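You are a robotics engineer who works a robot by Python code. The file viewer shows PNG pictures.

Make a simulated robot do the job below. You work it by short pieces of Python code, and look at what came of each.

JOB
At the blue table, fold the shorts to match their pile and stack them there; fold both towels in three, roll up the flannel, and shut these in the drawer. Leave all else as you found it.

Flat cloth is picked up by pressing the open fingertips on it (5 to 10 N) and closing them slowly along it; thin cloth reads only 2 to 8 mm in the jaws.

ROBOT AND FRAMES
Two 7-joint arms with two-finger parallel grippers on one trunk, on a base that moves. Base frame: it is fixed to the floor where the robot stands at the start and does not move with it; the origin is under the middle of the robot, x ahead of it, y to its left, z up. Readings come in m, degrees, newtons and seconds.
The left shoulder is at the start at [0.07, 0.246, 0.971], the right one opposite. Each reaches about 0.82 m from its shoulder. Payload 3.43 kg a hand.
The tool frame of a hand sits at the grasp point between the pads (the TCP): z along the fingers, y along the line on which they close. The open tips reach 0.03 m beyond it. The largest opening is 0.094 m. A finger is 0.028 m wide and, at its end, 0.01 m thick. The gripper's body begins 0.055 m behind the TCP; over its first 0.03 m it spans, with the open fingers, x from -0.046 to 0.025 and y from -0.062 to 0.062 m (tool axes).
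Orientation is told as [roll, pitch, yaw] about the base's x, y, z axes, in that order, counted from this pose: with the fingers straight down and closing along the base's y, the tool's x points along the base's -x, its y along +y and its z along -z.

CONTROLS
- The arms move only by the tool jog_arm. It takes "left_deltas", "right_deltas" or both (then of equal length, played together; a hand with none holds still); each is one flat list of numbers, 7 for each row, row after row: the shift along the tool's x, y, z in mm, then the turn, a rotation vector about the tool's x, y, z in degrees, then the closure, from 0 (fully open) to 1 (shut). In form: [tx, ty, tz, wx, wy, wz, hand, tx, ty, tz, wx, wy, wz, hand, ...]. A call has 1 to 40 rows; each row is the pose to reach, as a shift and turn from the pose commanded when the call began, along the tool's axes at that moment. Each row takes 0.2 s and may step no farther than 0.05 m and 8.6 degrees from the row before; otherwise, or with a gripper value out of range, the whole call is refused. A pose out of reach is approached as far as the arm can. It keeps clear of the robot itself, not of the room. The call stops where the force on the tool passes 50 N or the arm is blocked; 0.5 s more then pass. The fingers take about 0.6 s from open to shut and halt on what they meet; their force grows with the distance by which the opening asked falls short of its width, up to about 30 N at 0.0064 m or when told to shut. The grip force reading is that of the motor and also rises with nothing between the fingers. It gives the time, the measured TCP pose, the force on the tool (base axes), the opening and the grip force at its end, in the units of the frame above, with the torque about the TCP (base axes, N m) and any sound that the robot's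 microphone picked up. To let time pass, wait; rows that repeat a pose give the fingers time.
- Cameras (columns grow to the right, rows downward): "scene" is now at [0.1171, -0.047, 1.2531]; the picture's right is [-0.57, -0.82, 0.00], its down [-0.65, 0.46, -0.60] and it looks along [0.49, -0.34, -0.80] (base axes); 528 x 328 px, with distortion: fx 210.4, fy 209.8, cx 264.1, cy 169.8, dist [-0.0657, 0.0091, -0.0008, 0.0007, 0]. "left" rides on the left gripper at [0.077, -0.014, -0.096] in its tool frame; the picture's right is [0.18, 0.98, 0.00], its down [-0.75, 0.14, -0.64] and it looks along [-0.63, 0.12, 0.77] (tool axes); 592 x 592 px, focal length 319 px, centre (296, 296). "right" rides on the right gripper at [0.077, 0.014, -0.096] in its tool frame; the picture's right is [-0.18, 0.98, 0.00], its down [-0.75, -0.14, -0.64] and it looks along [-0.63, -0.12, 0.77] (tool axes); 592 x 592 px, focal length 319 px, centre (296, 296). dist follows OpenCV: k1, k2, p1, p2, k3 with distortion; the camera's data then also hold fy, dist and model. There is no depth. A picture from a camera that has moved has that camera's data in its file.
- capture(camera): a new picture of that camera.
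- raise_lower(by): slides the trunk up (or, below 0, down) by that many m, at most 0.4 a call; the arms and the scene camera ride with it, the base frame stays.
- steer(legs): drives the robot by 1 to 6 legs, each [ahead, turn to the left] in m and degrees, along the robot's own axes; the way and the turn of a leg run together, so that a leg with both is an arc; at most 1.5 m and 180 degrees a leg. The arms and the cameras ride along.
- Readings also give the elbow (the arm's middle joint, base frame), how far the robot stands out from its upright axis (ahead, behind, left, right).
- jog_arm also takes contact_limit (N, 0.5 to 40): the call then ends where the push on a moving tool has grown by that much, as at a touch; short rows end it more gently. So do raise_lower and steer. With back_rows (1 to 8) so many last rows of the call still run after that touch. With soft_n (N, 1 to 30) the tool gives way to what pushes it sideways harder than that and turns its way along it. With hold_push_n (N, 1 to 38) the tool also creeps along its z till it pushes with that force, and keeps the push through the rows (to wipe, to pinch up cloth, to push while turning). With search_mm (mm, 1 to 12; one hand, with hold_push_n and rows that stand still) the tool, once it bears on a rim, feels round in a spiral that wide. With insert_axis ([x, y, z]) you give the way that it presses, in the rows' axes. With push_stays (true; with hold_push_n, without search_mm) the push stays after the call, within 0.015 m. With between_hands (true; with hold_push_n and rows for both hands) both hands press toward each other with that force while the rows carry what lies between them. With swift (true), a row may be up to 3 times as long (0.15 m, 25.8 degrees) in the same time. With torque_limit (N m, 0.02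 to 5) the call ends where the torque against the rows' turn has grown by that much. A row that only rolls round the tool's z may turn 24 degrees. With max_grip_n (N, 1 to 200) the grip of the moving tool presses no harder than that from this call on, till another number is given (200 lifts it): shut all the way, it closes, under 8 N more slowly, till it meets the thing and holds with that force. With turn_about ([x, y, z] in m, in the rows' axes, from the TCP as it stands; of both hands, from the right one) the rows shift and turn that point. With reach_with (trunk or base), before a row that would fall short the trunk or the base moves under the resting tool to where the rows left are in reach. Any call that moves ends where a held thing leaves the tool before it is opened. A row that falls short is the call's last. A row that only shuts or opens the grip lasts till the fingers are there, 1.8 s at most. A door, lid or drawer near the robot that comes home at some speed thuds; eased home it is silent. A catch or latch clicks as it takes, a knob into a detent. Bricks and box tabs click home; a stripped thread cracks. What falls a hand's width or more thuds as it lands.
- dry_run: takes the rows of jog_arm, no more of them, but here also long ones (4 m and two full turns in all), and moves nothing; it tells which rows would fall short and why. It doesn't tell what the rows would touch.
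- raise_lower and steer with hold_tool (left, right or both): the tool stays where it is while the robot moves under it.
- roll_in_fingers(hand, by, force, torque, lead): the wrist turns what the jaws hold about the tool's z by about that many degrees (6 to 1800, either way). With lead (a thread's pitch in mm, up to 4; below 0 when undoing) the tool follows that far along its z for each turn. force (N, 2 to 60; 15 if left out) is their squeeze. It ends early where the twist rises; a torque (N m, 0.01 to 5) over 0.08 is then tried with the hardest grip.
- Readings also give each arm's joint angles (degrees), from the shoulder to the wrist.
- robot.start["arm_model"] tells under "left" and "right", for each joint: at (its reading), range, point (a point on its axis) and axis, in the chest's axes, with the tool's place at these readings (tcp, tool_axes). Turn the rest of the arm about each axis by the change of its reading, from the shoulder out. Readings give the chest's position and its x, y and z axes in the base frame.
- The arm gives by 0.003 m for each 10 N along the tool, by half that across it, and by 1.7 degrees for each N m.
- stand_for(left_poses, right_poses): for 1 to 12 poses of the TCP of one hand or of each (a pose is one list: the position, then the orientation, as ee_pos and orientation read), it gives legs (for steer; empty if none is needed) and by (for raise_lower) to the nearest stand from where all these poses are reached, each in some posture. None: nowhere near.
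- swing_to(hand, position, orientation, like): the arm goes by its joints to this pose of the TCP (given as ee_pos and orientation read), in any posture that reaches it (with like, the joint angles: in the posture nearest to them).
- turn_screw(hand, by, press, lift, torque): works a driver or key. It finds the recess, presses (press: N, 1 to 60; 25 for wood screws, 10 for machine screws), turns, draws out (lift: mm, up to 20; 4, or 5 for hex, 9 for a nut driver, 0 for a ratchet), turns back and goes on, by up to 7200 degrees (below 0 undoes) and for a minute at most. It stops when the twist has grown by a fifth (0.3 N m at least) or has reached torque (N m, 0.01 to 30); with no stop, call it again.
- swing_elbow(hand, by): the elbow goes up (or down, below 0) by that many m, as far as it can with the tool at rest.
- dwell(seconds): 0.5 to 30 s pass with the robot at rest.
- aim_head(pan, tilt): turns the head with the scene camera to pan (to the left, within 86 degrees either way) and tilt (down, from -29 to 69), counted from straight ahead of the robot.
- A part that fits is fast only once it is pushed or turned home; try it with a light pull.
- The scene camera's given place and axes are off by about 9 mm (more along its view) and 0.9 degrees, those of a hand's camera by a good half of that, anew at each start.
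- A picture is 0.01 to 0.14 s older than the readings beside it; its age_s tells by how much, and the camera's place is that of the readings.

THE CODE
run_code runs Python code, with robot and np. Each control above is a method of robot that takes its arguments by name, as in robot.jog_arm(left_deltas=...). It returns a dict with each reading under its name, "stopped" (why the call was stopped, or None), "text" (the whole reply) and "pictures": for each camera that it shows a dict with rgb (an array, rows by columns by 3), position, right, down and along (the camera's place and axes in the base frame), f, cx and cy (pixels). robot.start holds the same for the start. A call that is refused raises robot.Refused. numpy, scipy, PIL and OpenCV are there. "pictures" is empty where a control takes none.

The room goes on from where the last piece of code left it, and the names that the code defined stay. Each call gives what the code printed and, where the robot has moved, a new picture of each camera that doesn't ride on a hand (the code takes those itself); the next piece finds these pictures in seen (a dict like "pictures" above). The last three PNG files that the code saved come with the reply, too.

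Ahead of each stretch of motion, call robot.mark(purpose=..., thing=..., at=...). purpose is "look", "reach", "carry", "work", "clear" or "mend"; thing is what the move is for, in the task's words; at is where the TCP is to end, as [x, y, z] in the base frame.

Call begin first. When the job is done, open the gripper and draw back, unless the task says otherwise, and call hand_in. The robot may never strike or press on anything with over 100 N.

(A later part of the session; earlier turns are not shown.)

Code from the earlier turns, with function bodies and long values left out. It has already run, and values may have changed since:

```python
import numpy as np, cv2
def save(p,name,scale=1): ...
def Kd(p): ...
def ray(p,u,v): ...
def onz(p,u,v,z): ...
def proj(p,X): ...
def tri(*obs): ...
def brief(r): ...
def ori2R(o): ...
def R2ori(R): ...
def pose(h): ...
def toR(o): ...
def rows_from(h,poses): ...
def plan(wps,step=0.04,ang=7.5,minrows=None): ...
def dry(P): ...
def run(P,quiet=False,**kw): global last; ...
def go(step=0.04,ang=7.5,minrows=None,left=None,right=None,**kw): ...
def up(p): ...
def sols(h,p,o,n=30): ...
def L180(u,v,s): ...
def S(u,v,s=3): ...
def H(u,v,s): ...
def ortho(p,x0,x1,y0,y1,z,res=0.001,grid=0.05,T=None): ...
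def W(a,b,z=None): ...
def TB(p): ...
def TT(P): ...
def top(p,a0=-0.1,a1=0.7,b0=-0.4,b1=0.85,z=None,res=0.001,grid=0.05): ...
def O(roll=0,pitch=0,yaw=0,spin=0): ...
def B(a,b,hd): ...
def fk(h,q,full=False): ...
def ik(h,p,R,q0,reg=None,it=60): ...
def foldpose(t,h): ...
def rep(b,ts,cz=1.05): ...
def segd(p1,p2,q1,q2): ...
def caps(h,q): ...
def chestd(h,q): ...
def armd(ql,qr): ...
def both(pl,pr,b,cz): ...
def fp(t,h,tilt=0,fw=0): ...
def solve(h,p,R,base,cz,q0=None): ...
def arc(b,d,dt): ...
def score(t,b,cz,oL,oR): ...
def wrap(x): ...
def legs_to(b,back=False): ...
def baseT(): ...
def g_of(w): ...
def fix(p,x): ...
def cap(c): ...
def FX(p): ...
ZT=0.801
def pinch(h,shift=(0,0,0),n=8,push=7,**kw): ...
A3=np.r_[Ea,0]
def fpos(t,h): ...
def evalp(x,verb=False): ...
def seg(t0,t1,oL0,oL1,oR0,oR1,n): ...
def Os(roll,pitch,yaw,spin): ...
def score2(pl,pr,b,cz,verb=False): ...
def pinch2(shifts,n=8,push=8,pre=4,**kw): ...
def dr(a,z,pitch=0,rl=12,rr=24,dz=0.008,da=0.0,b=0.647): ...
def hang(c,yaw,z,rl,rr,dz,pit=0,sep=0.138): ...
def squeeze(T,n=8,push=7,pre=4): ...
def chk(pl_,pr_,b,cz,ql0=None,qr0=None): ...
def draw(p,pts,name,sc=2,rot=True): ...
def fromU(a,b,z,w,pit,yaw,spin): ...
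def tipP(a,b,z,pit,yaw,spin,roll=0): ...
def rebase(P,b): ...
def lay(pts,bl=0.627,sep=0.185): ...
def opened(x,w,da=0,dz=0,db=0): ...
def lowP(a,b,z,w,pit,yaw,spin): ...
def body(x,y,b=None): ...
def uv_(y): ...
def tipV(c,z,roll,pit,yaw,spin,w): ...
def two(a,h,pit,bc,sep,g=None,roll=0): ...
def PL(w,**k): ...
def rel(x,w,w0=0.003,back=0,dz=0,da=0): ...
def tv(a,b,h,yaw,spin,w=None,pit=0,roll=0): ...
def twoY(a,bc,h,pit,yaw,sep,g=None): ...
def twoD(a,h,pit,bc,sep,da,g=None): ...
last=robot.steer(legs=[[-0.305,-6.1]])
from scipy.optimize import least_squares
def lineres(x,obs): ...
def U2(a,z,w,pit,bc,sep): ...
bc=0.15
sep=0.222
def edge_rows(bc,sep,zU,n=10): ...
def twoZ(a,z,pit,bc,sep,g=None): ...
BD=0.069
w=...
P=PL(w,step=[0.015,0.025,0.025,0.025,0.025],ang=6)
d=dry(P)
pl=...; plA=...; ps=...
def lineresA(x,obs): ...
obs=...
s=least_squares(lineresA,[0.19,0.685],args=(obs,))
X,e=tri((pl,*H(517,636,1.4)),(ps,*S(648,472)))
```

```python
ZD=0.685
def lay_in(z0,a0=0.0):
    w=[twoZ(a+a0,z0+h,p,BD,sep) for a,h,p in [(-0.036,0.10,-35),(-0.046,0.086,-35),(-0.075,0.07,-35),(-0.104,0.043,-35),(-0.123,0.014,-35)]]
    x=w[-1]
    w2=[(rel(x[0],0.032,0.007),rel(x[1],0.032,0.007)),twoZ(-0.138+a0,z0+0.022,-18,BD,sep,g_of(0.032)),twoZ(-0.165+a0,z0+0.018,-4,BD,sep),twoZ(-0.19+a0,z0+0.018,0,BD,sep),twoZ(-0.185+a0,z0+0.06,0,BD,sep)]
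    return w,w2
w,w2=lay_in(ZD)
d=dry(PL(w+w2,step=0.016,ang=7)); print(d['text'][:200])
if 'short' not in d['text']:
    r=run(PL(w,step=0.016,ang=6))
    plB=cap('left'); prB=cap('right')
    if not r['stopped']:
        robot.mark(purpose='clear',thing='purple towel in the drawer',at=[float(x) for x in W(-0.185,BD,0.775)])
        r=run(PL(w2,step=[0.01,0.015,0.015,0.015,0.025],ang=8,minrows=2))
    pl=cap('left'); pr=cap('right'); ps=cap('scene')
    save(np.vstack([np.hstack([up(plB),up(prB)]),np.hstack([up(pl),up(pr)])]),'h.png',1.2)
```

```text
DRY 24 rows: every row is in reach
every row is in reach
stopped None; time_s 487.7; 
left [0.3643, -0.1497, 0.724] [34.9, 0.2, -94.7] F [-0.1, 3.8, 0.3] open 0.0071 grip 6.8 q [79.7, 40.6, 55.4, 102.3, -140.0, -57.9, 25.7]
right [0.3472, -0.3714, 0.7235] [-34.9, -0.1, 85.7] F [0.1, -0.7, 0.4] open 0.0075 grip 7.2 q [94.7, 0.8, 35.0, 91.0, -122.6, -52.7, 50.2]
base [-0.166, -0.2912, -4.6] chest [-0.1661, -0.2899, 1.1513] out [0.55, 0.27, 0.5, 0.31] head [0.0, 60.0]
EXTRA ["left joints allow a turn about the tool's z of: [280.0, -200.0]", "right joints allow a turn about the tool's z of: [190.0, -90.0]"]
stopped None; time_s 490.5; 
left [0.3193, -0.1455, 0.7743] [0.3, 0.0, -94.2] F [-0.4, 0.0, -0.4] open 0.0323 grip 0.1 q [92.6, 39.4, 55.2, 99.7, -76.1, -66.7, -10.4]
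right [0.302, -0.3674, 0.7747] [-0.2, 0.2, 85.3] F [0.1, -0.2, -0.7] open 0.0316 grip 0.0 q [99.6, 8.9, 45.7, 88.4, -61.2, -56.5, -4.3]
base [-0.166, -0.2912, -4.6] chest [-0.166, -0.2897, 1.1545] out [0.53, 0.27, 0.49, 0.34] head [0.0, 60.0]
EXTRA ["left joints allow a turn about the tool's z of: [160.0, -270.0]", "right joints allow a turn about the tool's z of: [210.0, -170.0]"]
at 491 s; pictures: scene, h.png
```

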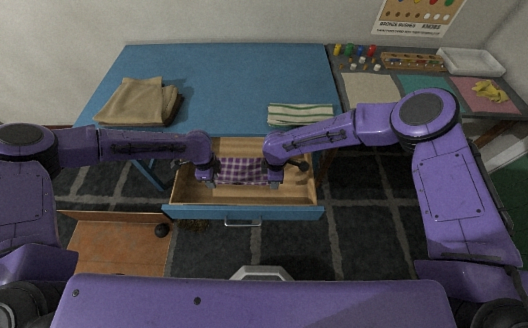

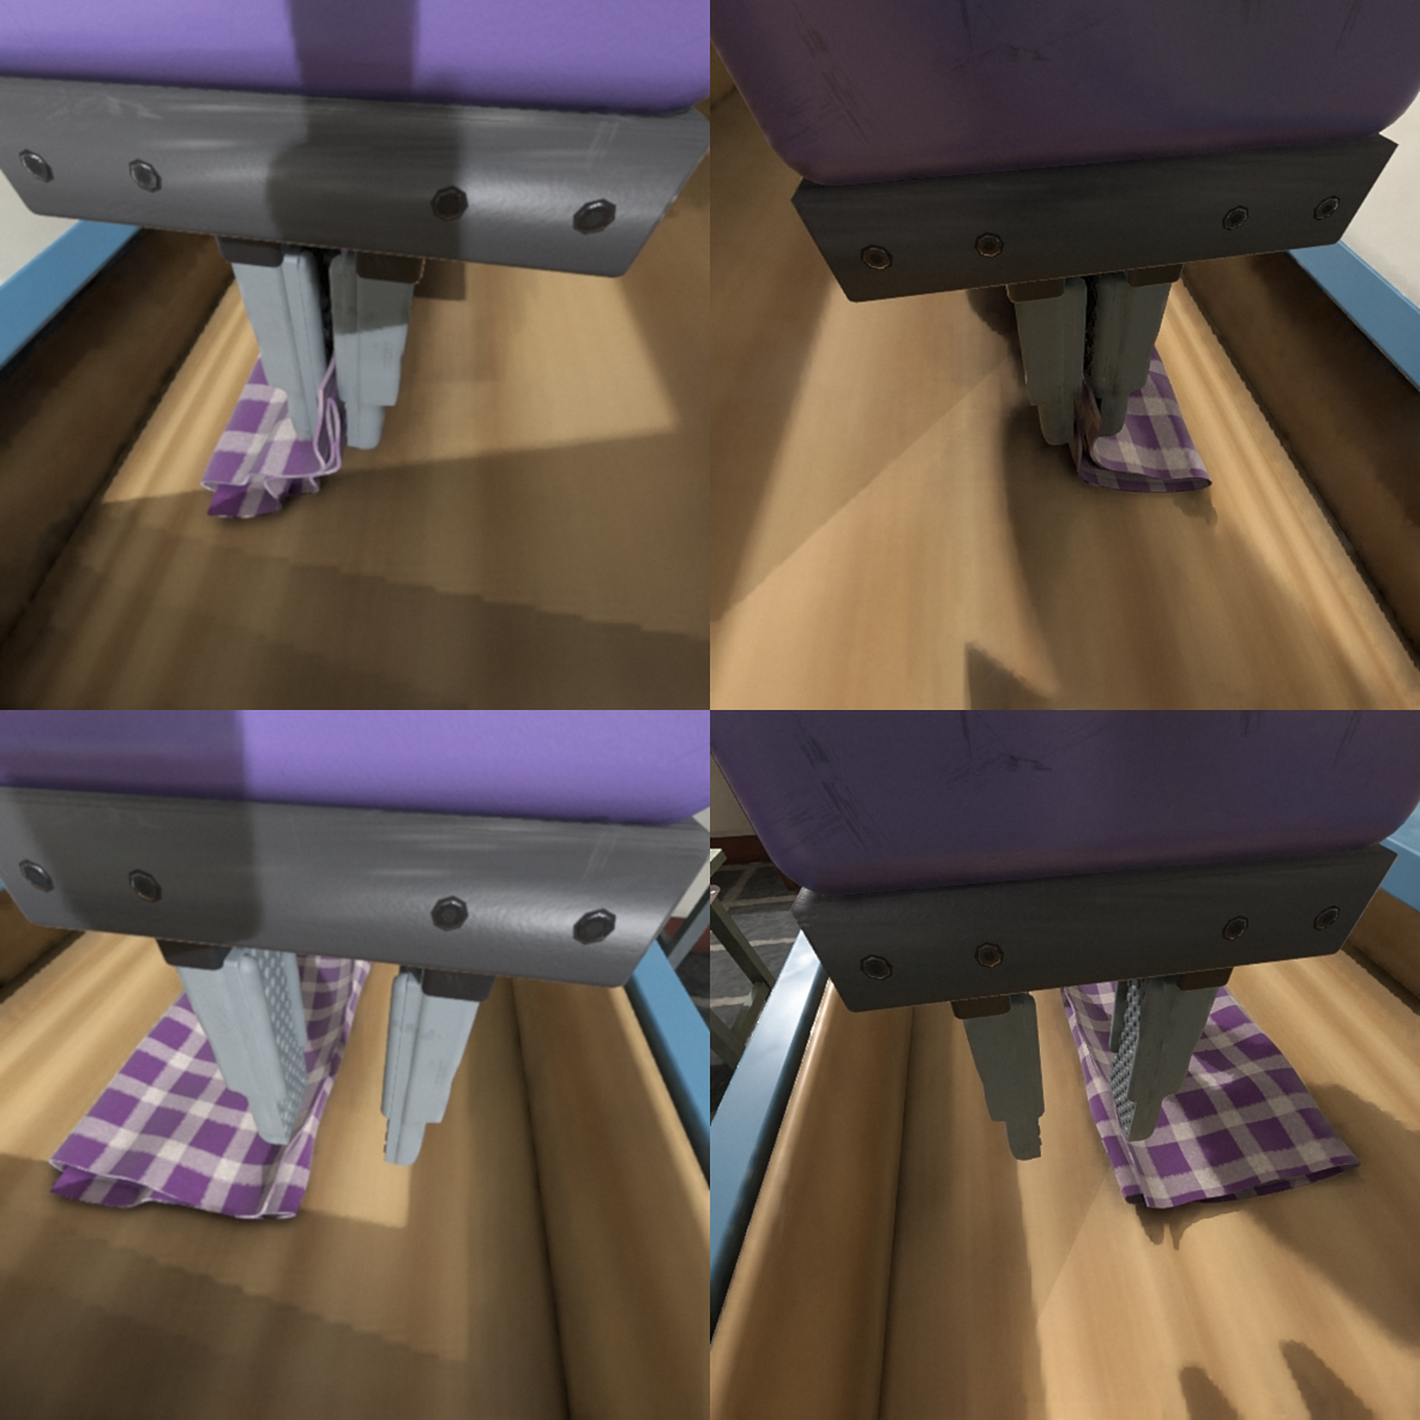

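```python
import time
s=cap('scene'); save(s,'s.png',3)
l=cap('left'); r=cap('right')
save(np.hstack([up(l),up(r)]),'h.png',1.3)
save(top(s,-0.4,0.4,-0.45,0.45,res=0.001),'t.png')
brief(last); print(sep,BD,ZD,baseT())
```

```text
stopped None; time_s 490.5; 
left [0.3193, -0.1455, 0.7743] [0.3, 0.0, -94.2] F [-0.4, 0.0, -0.4] open 0.0323 grip 0.1 q [92.6, 39.4, 55.2, 99.7, -76.1, -66.7, -10.4]
right [0.302, -0.3674, 0.7747] [-0.2, 0.2, 85.3] F [0.1, -0.2, -0.7] open 0.0316 grip 0.0 q [99.6, 8.9, 45.7, 88.4, -61.2, -56.5, -4.3]
base [-0.166, -0.2912, -4.6] chest [-0.166, -0.2897, 1.1545] out [0.53, 0.27, 0.49, 0.34] head [0.0, 60.0]
EXTRA ["left joints allow a turn about the tool's z of: [160.0, -270.0]", "right joints allow a turn about the tool's z of: [210.0, -170.0]"]
0.222 0.069 0.685 [-0.6578 -0.0017 -0.2   ]
at 491 s; pictures: s.png, h.png, t.png
```

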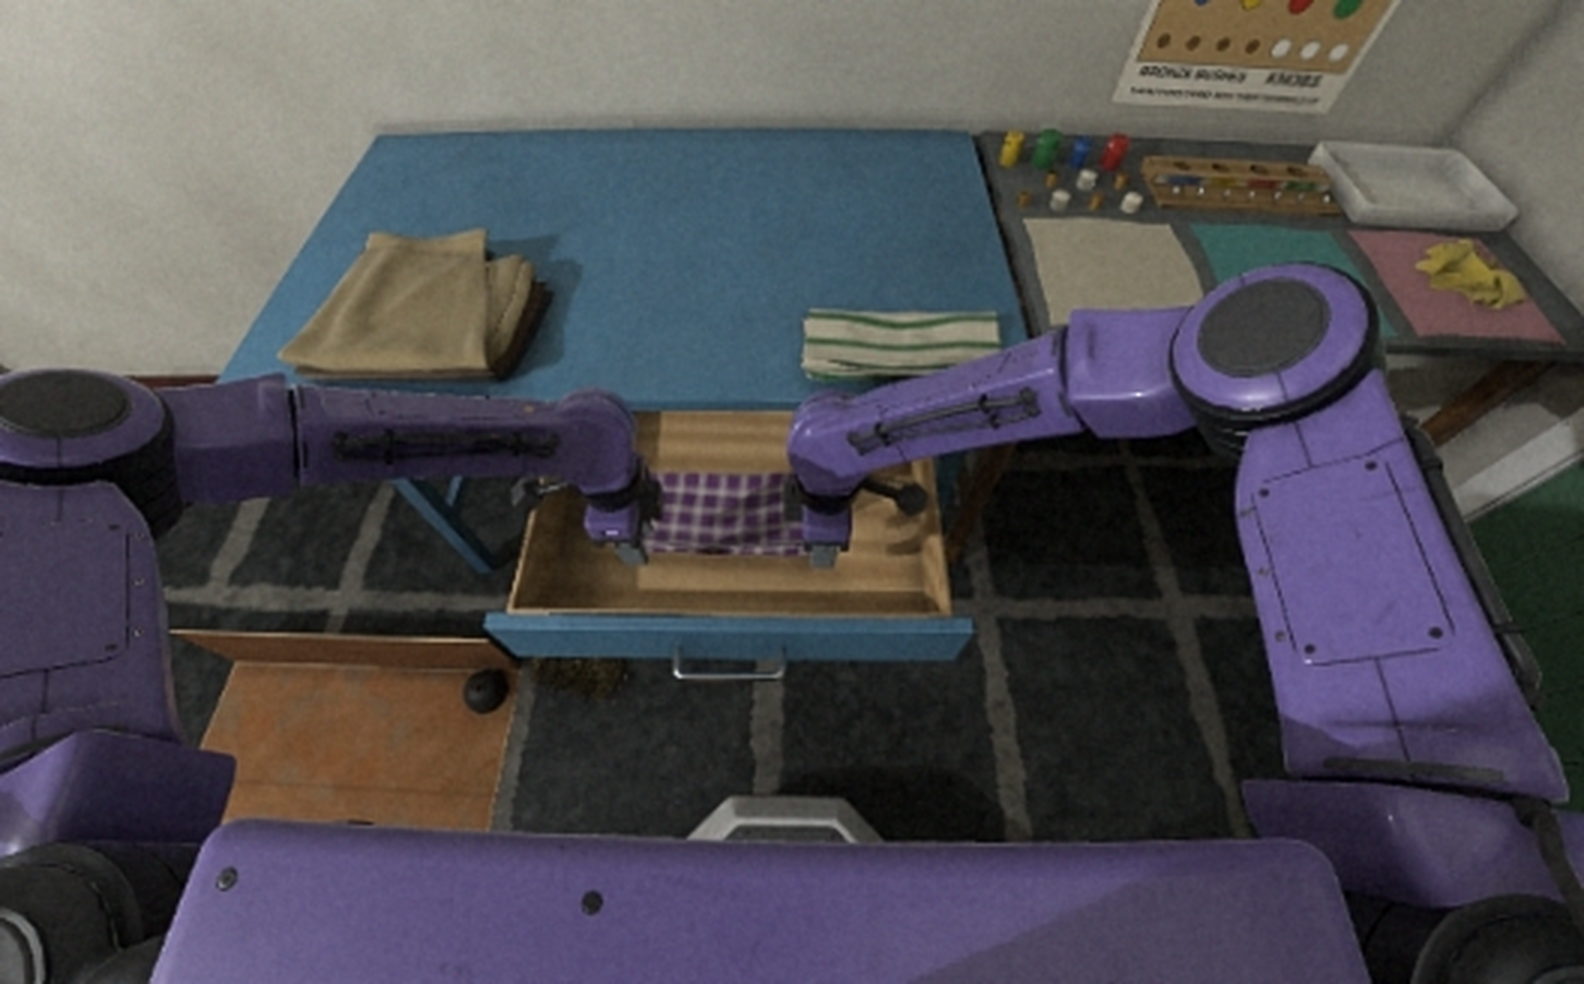

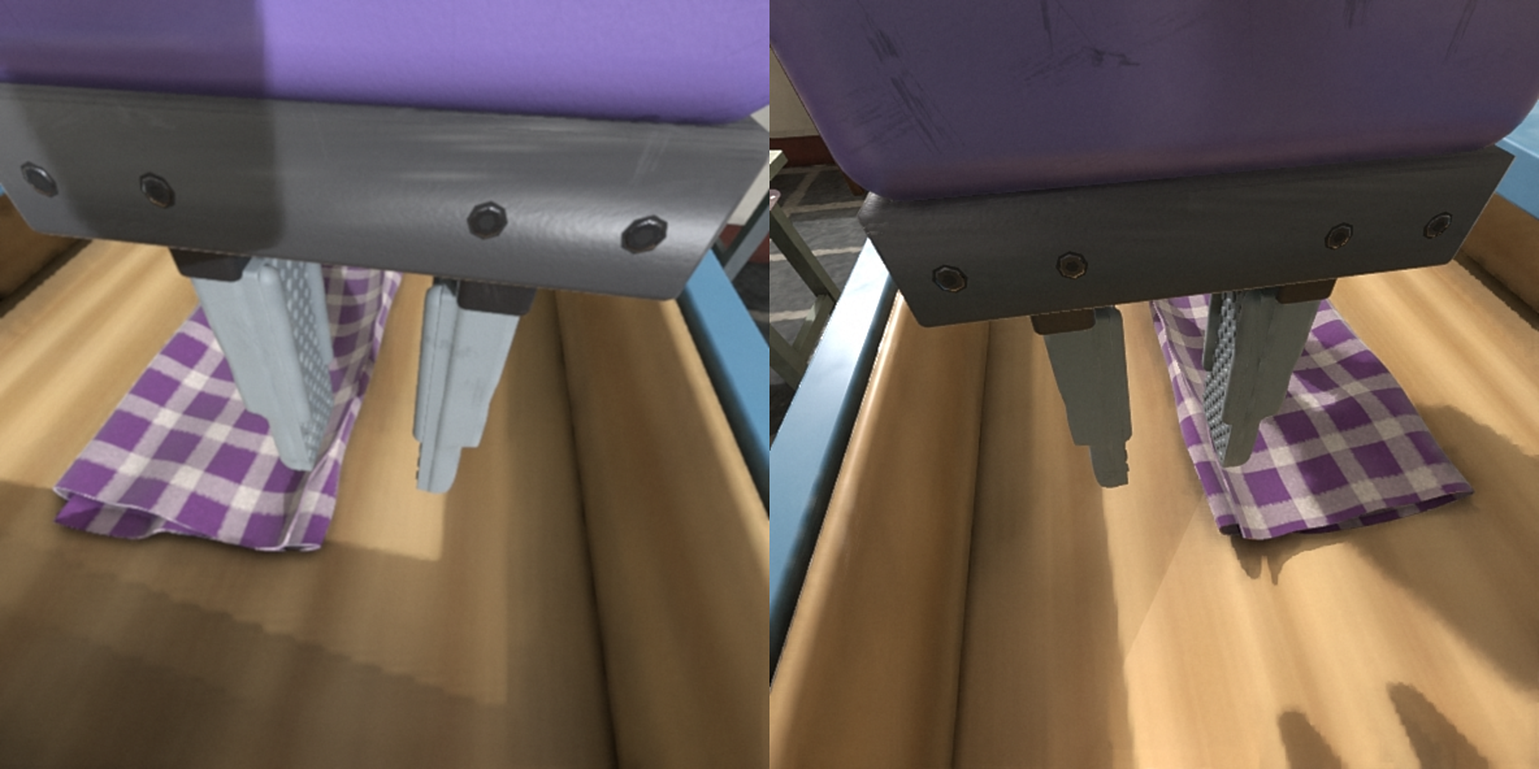

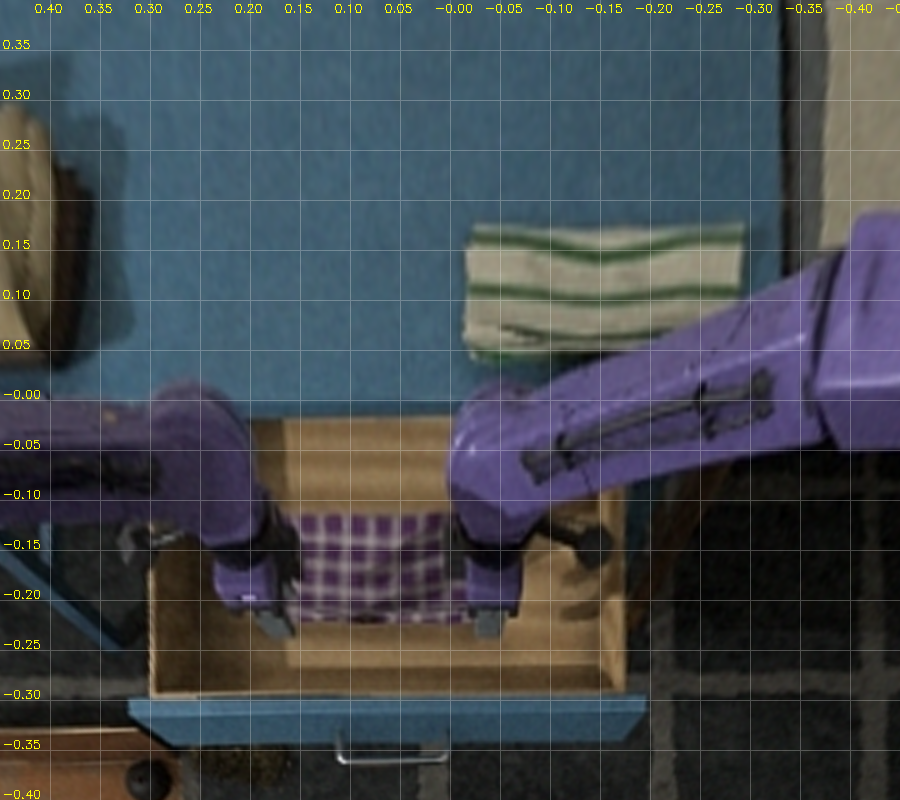

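```python
bc=-0.149
robot.mark(purpose='reach',thing='green-striped towel',at=[float(x) for x in W(0.03,bc,0.83)])
w=[twoZ(-0.17,0.80,-5,BD-0.005,sep,g_of(0.04)),twoZ(-0.11,0.865,-18,BD-0.06,sep,g_of(0.06)),U2(0.03,0.89,0.088,-36,bc+0.02,sep),U2(0.06,0.85,0.088,-35,bc,sep)]
P=PL(w,step=0.035,ang=7)
d=dry(P)
if 'short' not in d['text']:
    run(P)
    l=cap('left'); r=cap('right')
    save(np.hstack([up(l),up(r)]),'h.png',1.3)
    save(np.hstack([top(l,-0.1,0.25,-0.2,0.1,z=ZT+0.008,res=0.0005),top(r,-0.1,0.25,-0.4,-0.1,z=ZT+0.008,res=0.0005)]),'t.png')
```

```text
DRY 12 rows: every row is in reach
stopped None; time_s 493.6; 
left [0.4922, -0.3792, 0.8501] [35.1, 0.0, -94.3] F [-0.1, 4.0, 0.3] open 0.0884 grip 0.0 q [88.0, -3.4, 62.8, 55.0, -96.3, -60.8, 2.0]
right [0.4762, -0.5996, 0.8497] [-35.2, -0.3, 85.7] F [-0.5, -1.1, 1.3] open 0.0877 grip 0.1 q [108.3, 31.5, 34.9, 82.8, -100.1, -30.2, -12.0]
base [-0.1661, -0.2912, -4.6] chest [-0.1669, -0.2894, 1.1531] out [0.73, 0.27, 0.31, 0.46] head [0.0, 60.0]
EXTRA ["left joints allow a turn about the tool's z of: [170.0, -170.0]", "right joints allow a turn about the tool's z of: [190.0, -240.0]"]
at 494 s; pictures: scene, h.png, t.png
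```

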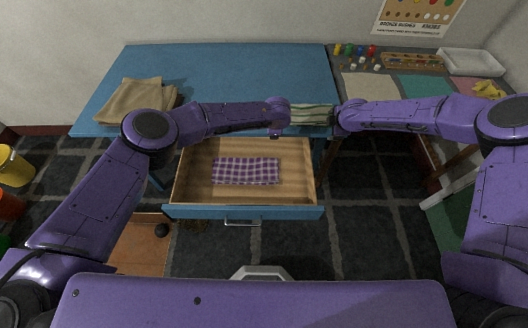

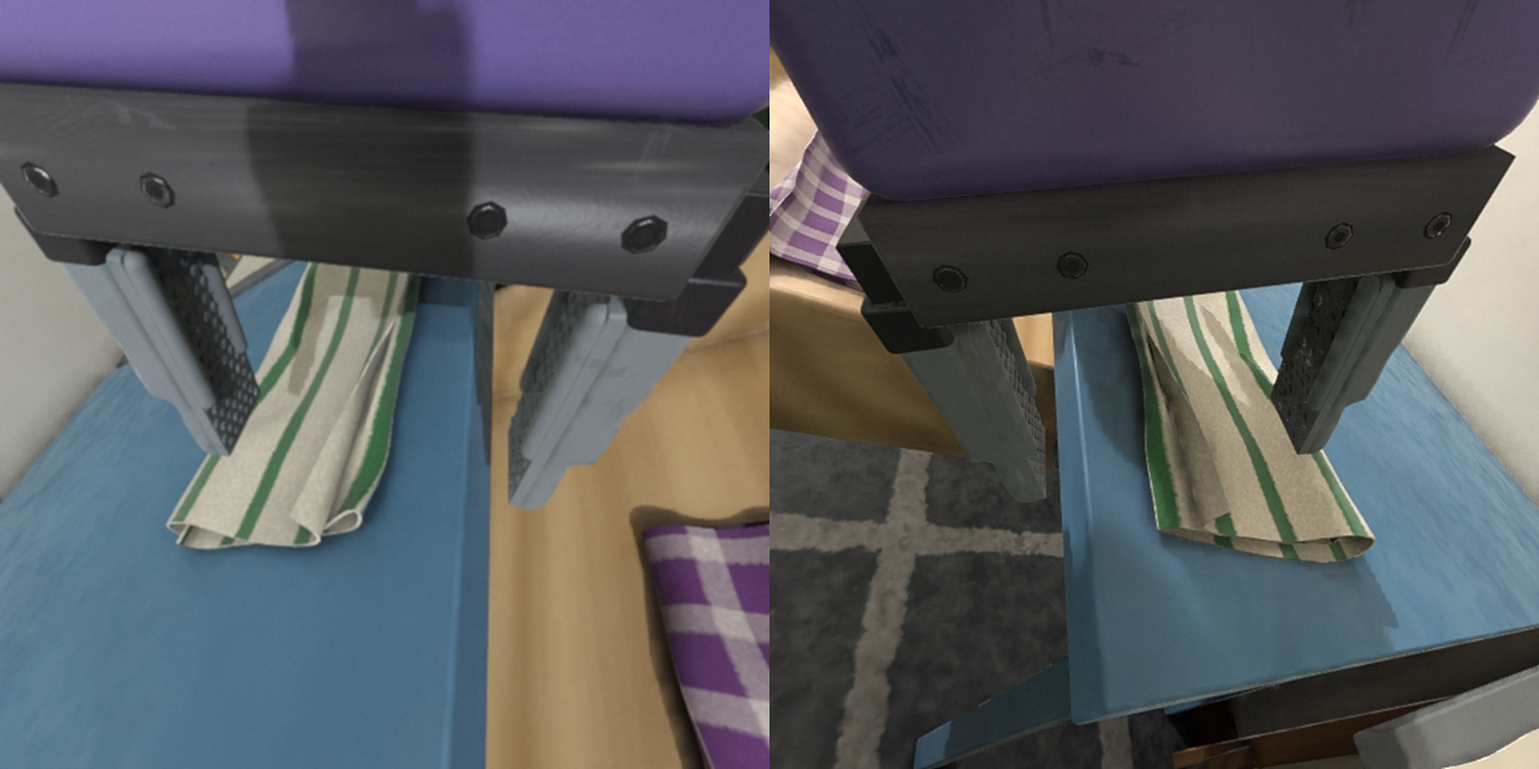

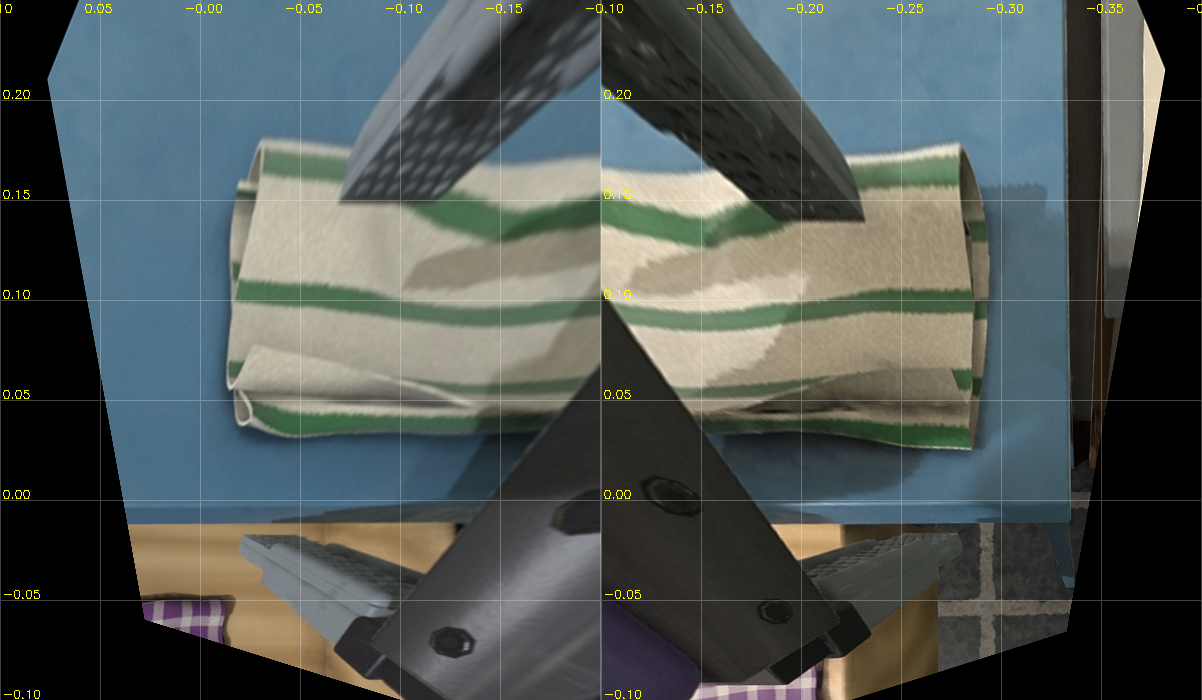

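```python
robot.mark(purpose='reach',thing='green-striped towel',at=[float(x) for x in W(-0.025,bc,0.82)])
w=[U2(0.066,0.835,0.088,-34,bc,sep),U2(0.072,0.822,0.092,-30,bc,sep),U2(0.0725,0.803,0.092,-30,bc,sep),U2(0.0725,0.803,0.092,-30,bc,sep)]+edge_rows(bc,sep,0.803)
P=PL(w,step=[0.016,0.016,0.01,0.01]+[0.03]*12,ang=7)
d=dry(P)
if 'short' not in d['text']:
    run(P)
    l=cap('left'); r=cap('right')
    save(np.hstack([up(l),up(r)]),'h.png',1.3)
```

```text
DRY 18 rows: every row is in reach
stopped None; time_s 497.3; 
left [0.4599, -0.3763, 0.8213] [50.2, -0.1, -94.6] F [1.0, 5.8, 3.5] open 0.0075 grip 5.2 q [89.3, -2.7, 51.9, 70.2, -122.8, -61.8, 35.6]
right [0.442, -0.5976, 0.8202] [-49.7, 0.4, 85.8] F [0.3, -1.3, 1.3] open 0.0082 grip 20.5 q [97.0, 43.3, 44.6, 95.0, -150.9, -42.5, 27.6]
base [-0.1661, -0.2912, -4.6] chest [-0.1668, -0.2901, 1.1542] out [0.66, 0.27, 0.31, 0.51] head [0.0, 60.0]
EXTRA ['left_mean force: [1.13, 5.55, 4.51]', 'right_mean force: [0.03, -0.86, 2.32]', "left joints allow a turn about the tool's z of: [180.0, -170.0]", "right joints allow a turn about the tool's z of: [200.0, -240.0]"]
at 498 s; pictures: scene, h.png
```

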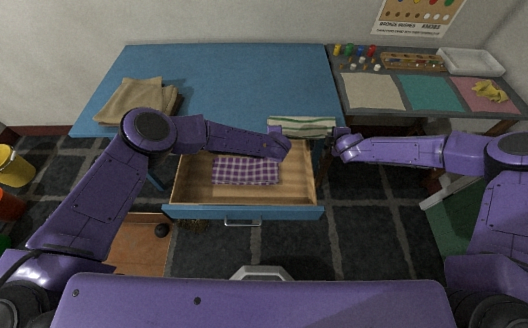

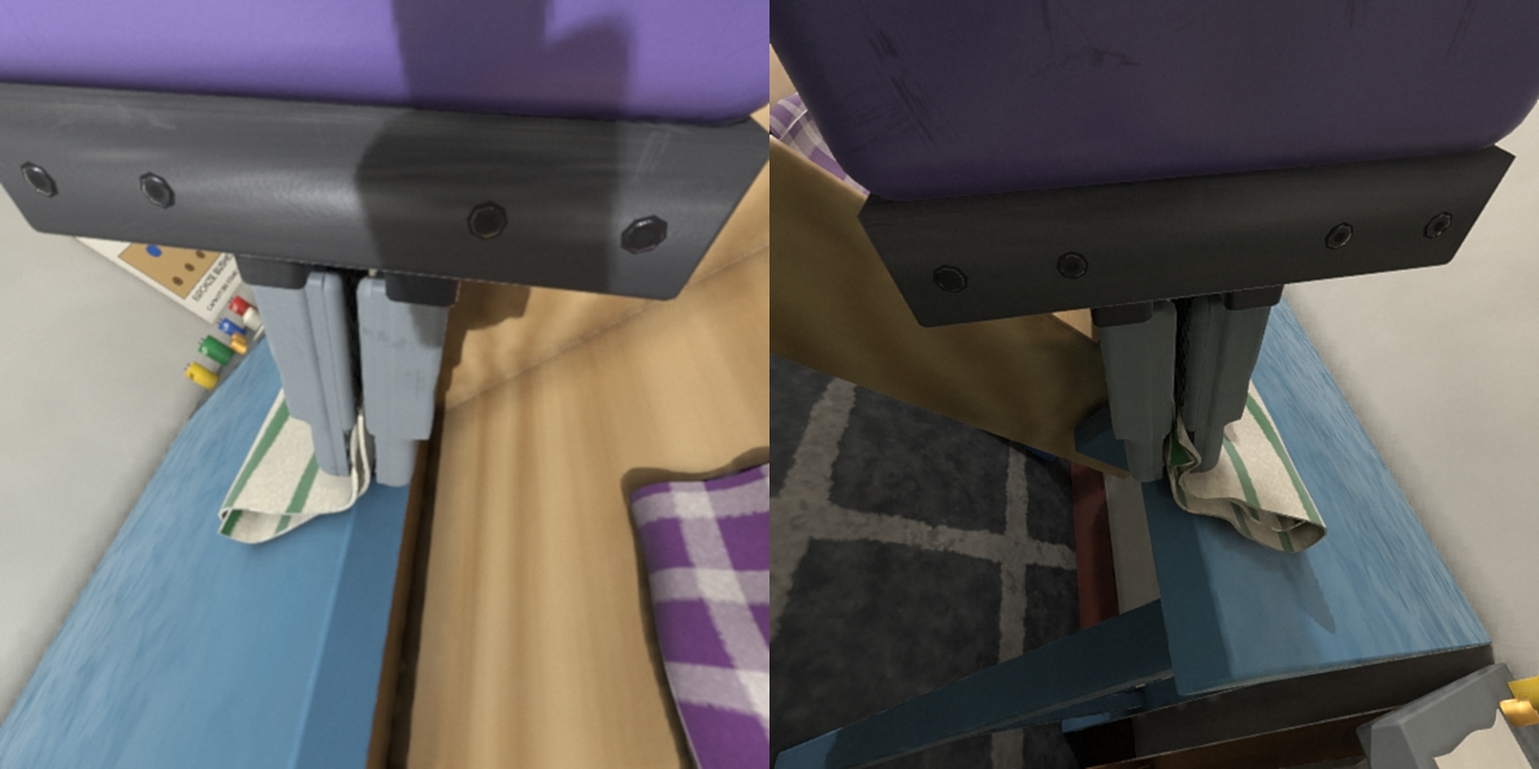

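```python
robot.mark(purpose='carry',thing='green-striped towel',at=[float(x) for x in W(-0.06,BD,0.86)])
w=[twoZ(-0.007,0.83,-48,bc,sep,1.0),twoZ(-0.015,0.885,-42,bc,sep),twoZ(-0.03,0.915,-40,bc+0.04,sep),twoZ(-0.045,0.91,-38,BD-0.03,sep),twoZ(-0.052,0.88,-36,BD,sep),twoZ(-0.055,0.835,-35,BD,sep)]
P=PL(w,step=[0.012,0.025,0.025,0.03,0.025,0.02],ang=7)
d=dry(P)
if 'short' not in d['text']:
    run(P)
    l=cap('left'); r=cap('right'); s=cap('scene')
    save(np.hstack([up(l),up(r)]),'h.png',1.3)
    save(s['rgb'][80:240,140:360],'s.png',5)
```

```text
DRY 19 rows: every row is in reach
stopped None; time_s 502.0; 
left [0.4318, -0.1542, 0.8581] [34.9, 0.2, -94.5] F [0.0, 3.9, 0.4] open 0.0068 grip 3.3 q [102.5, 39.4, 51.5, 103.1, -114.1, -55.3, 10.3]
right [0.4159, -0.3763, 0.86] [-35.0, -0.3, 85.3] F [-0.5, -1.4, 1.1] open 0.0082 grip 20.4 q [108.1, 9.1, 44.7, 91.9, -102.0, -52.7, 25.0]
base [-0.166, -0.2912, -4.6] chest [-0.1664, -0.2899, 1.155] out [0.62, 0.27, 0.49, 0.34] head [0.0, 60.0]
EXTRA ["left joints allow a turn about the tool's z of: [260.0, -170.0]", "right joints allow a turn about the tool's z of: [150.0, -200.0]"]
at 502 s; pictures: scene, h.png, s.png
```

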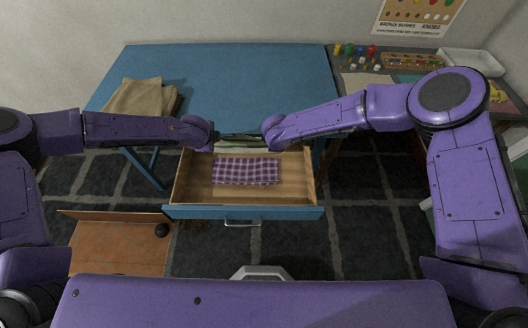

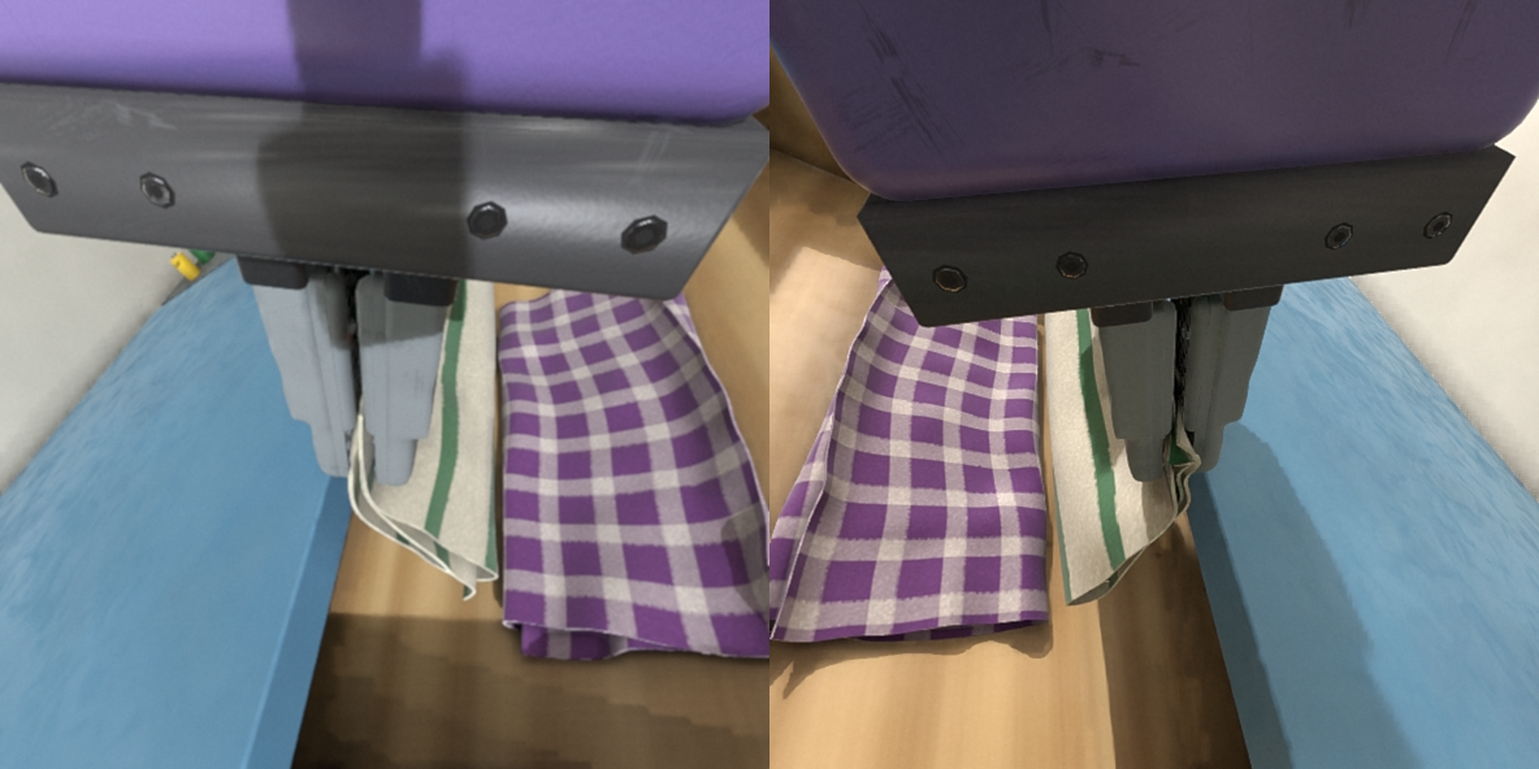

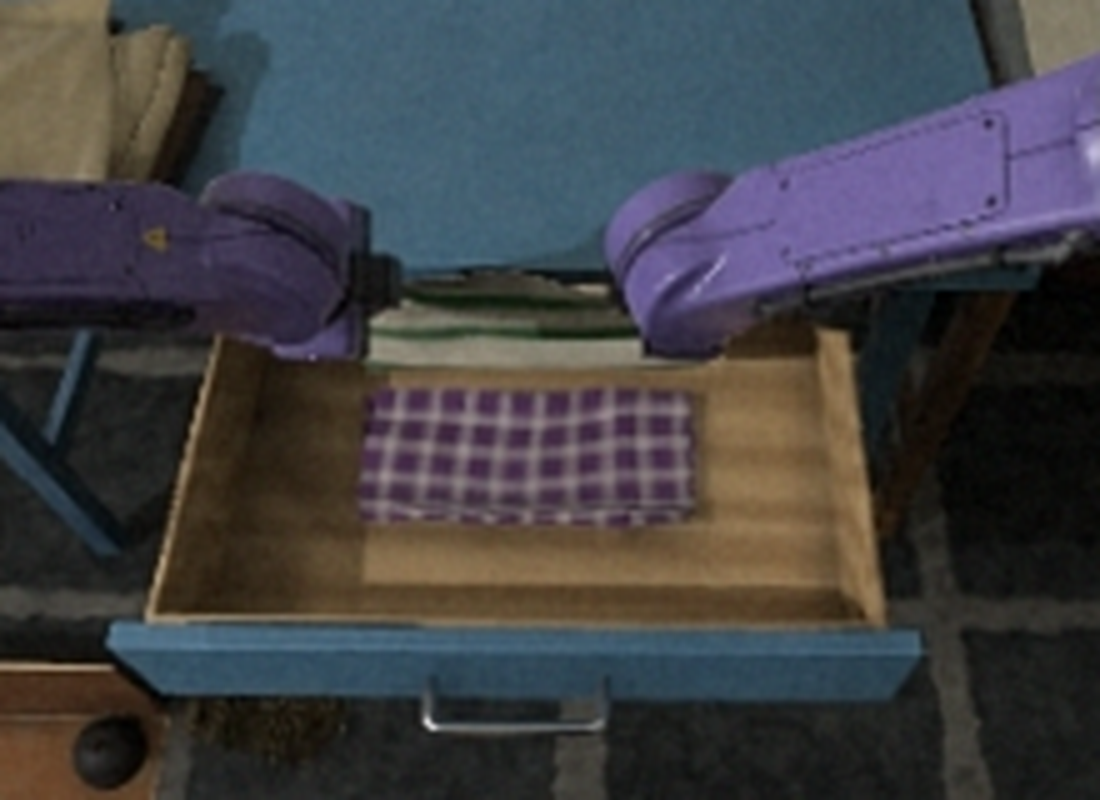

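```python
def hh(u,v): return H(u if u<770 else u-769.5,v,1.3)
try:
    print(TB(onz(l,*hh(505,625),ZD+0.012)),TB(onz(l,*hh(522,655),ZD+0.003)),TB(onz(r,*hh(1048,622),ZD+0.01)),TB(onz(r,*hh(772,640),ZD+0.01)))
except Exception as e: print(e)
for b in (0.195,0.205):
    for (u,v) in [(497,580),(470,597)]:
        o=np.array(l['position']); p1=onz(l,*hh(u,v),0.70); 
        t0=TB(o); t1=TB(p1); k=(b-t0[1])/(t1[1]-t0[1]); print('L',b,t0+(t1-t0)*k)
for b in (-0.057,-0.067):
    for (u,v) in [(1067,604),(1100,597)]:
        o=np.array(r['position']); p1=onz(r,*hh(u,v),0.70); 
        t0=TB(o); t1=TB(p1); k=(b-t0[1])/(t1[1]-t0[1]); print('R',b,t0+(t1-t0)*k)
save(np.hstack([top(l,-0.3,0.05,0.0,0.32,z=ZD+0.008,res=0.0006),top(r,-0.3,0.05,-0.2,0.12,z=ZD+0.008,res=0.0006)]),'t.png')
```

```text
[-0.0445  0.2014  0.697 ] [-0.0495  0.2122  0.688 ] [-0.0386 -0.0644  0.695 ] [-0.1539 -0.0651  0.695 ]
L 0.195 [-0.0601  0.195   0.7439]
L 0.195 [-0.0355  0.195   0.7196]
L 0.205 [-0.073   0.205   0.7741]
L 0.205 [-0.0525  0.205   0.7538]
R -0.057 [-0.029  -0.057   0.6994]
R -0.057 [-0.014  -0.057   0.7103]
R -0.067 [-0.0467 -0.067   0.7352]
R -0.067 [-0.034  -0.067   0.7444]
at 502 s; pictures: t.png
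```

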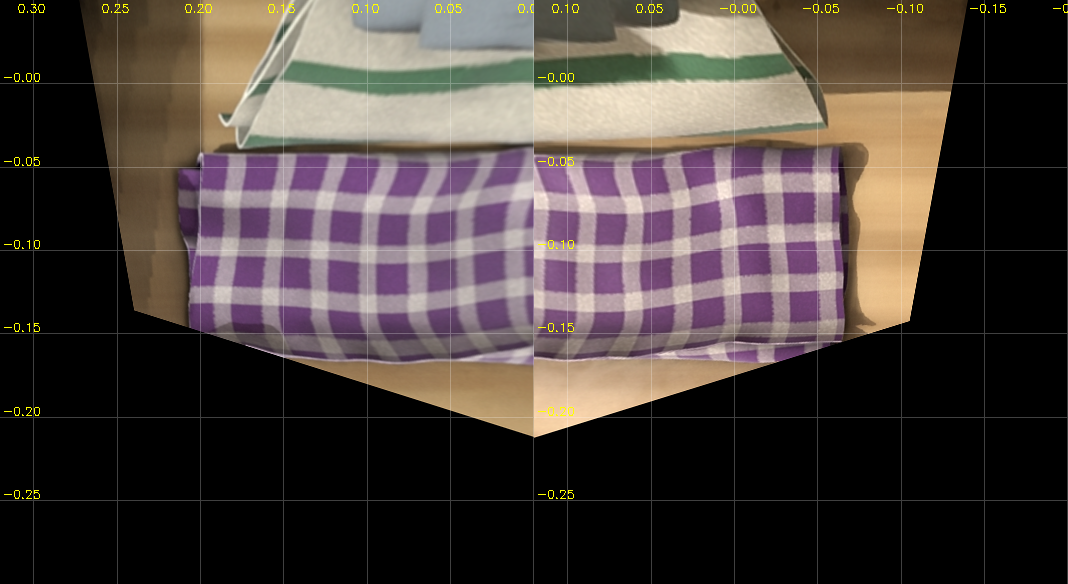

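```python
w,w2=lay_in(ZD+0.010,-0.006)
robot.mark(purpose='carry',thing='green-striped towel',at=[float(x) for x in W(-0.145,BD,0.735)])
P=PL(w,step=0.016,ang=6)
d=dry(P)
if 'short' not in d['text']:
    run(P)
    l=cap('left'); r=cap('right'); s=cap('scene')
    save(np.hstack([up(l),up(r)]),'h.png',1.3)
    save(s['rgb'][80:240,140:360],'s.png',5)
```

```text
DRY 14 rows: every row is in reach
stopped None; time_s 505.6; 
left [0.3573, -0.15, 0.7344] [34.8, -0.4, -94.5] F [0.1, 3.8, 0.7] open 0.0068 grip 3.1 q [85.6, 38.8, 48.8, 104.7, -139.7, -56.7, 30.9]
right [0.3416, -0.3706, 0.7333] [-35.0, 0.2, 85.8] F [-0.5, -1.1, 0.4] open 0.0082 grip 20.9 q [93.4, 4.4, 38.8, 93.1, -122.9, -56.9, 48.2]
base [-0.166, -0.2912, -4.6] chest [-0.1662, -0.2898, 1.1545] out [0.54, 0.27, 0.49, 0.32] head [0.0, 60.0]
EXTRA ["left joints allow a turn about the tool's z of: [280.0, -200.0]", "right joints allow a turn about the tool's z of: [190.0, -110.0]"]
at 506 s; pictures: scene, h.png, s.png
```

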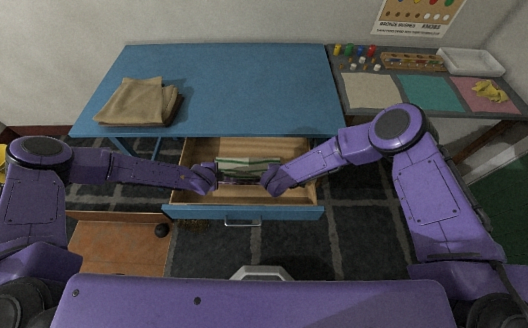

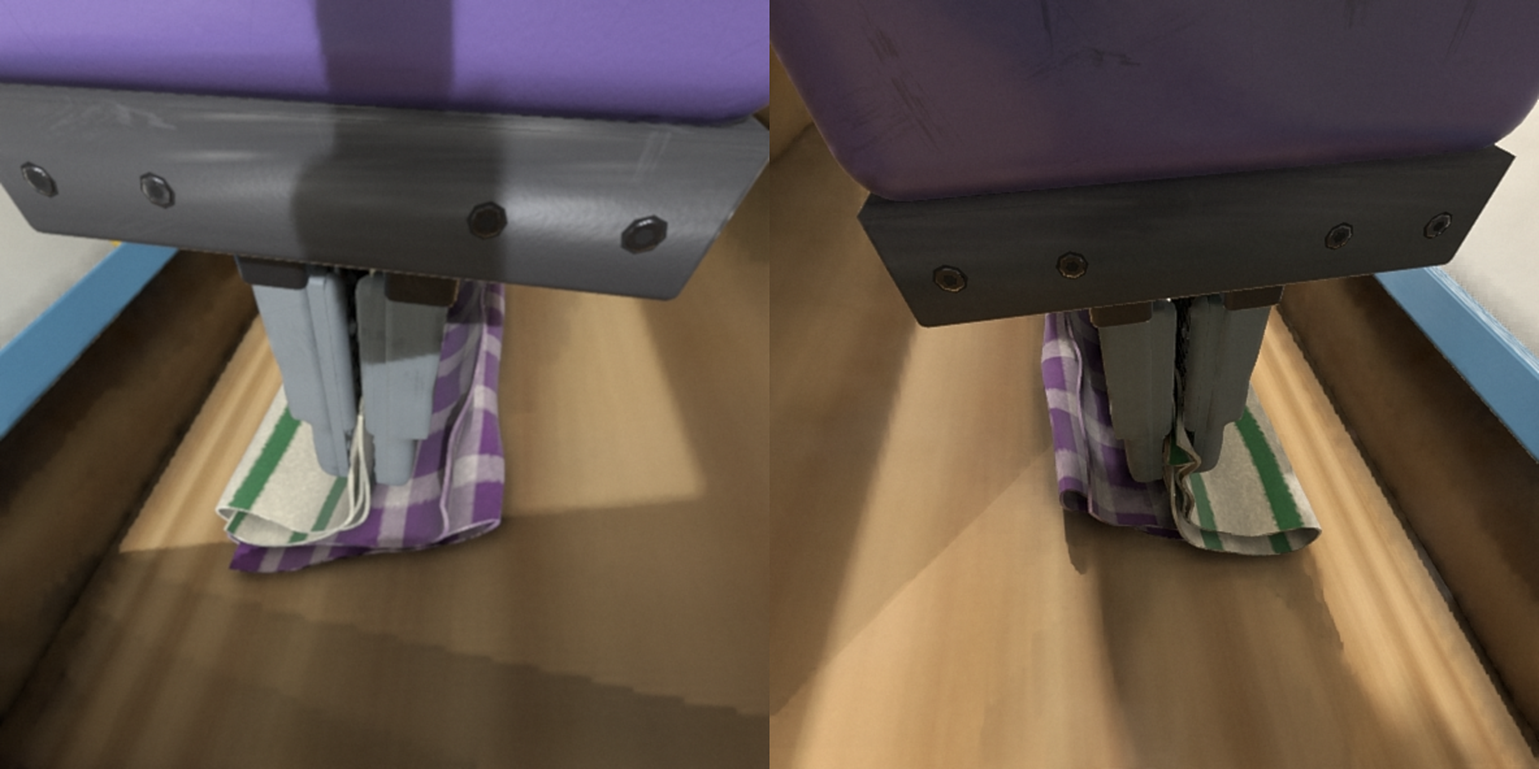

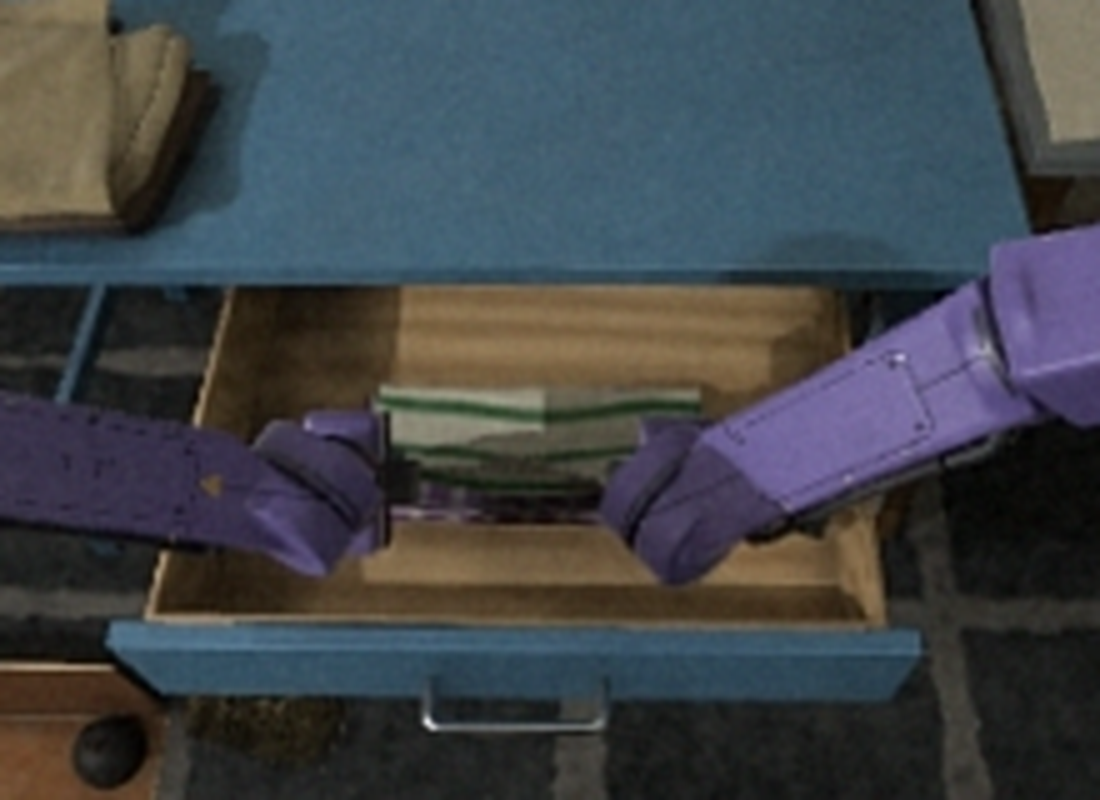

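```python
robot.mark(purpose='clear',thing='green-striped towel',at=[float(x) for x in W(-0.19,BD,0.80)])
P=PL(w2,step=[0.01,0.015,0.015,0.015,0.025],ang=8,minrows=2)
d=dry(P)
if 'short' not in d['text']:
    run(P)
    l=cap('left'); r=cap('right'); s=cap('scene')
    save(np.hstack([up(l),up(r)]),'h.png',1.3)
    save(s['rgb'][80:240,140:360],'s.png',5)
```

```text
DRY 11 rows: every row is in reach
stopped None; time_s 508.4; 
left [0.3135, -0.1461, 0.7859] [0.1, 0.4, -94.3] F [-0.8, 0.2, -0.3] open 0.032 grip 0.1 q [99.2, 37.0, 48.5, 101.9, -73.0, -62.9, -10.5]
right [0.2963, -0.3671, 0.7857] [-0.2, 0.1, 85.3] F [0.2, -0.2, 0.0] open 0.0323 grip 0.0 q [98.9, 11.8, 49.1, 90.9, -63.7, -60.0, -1.3]
base [-0.166, -0.2912, -4.6] chest [-0.1661, -0.2896, 1.1554] out [0.52, 0.27, 0.48, 0.36] head [0.0, 60.0]
EXTRA ["left joints allow a turn about the tool's z of: [160.0, -270.0]", "right joints allow a turn about the tool's z of: [220.0, -180.0]"]
at 508 s; pictures: scene, h.png, s.png
```

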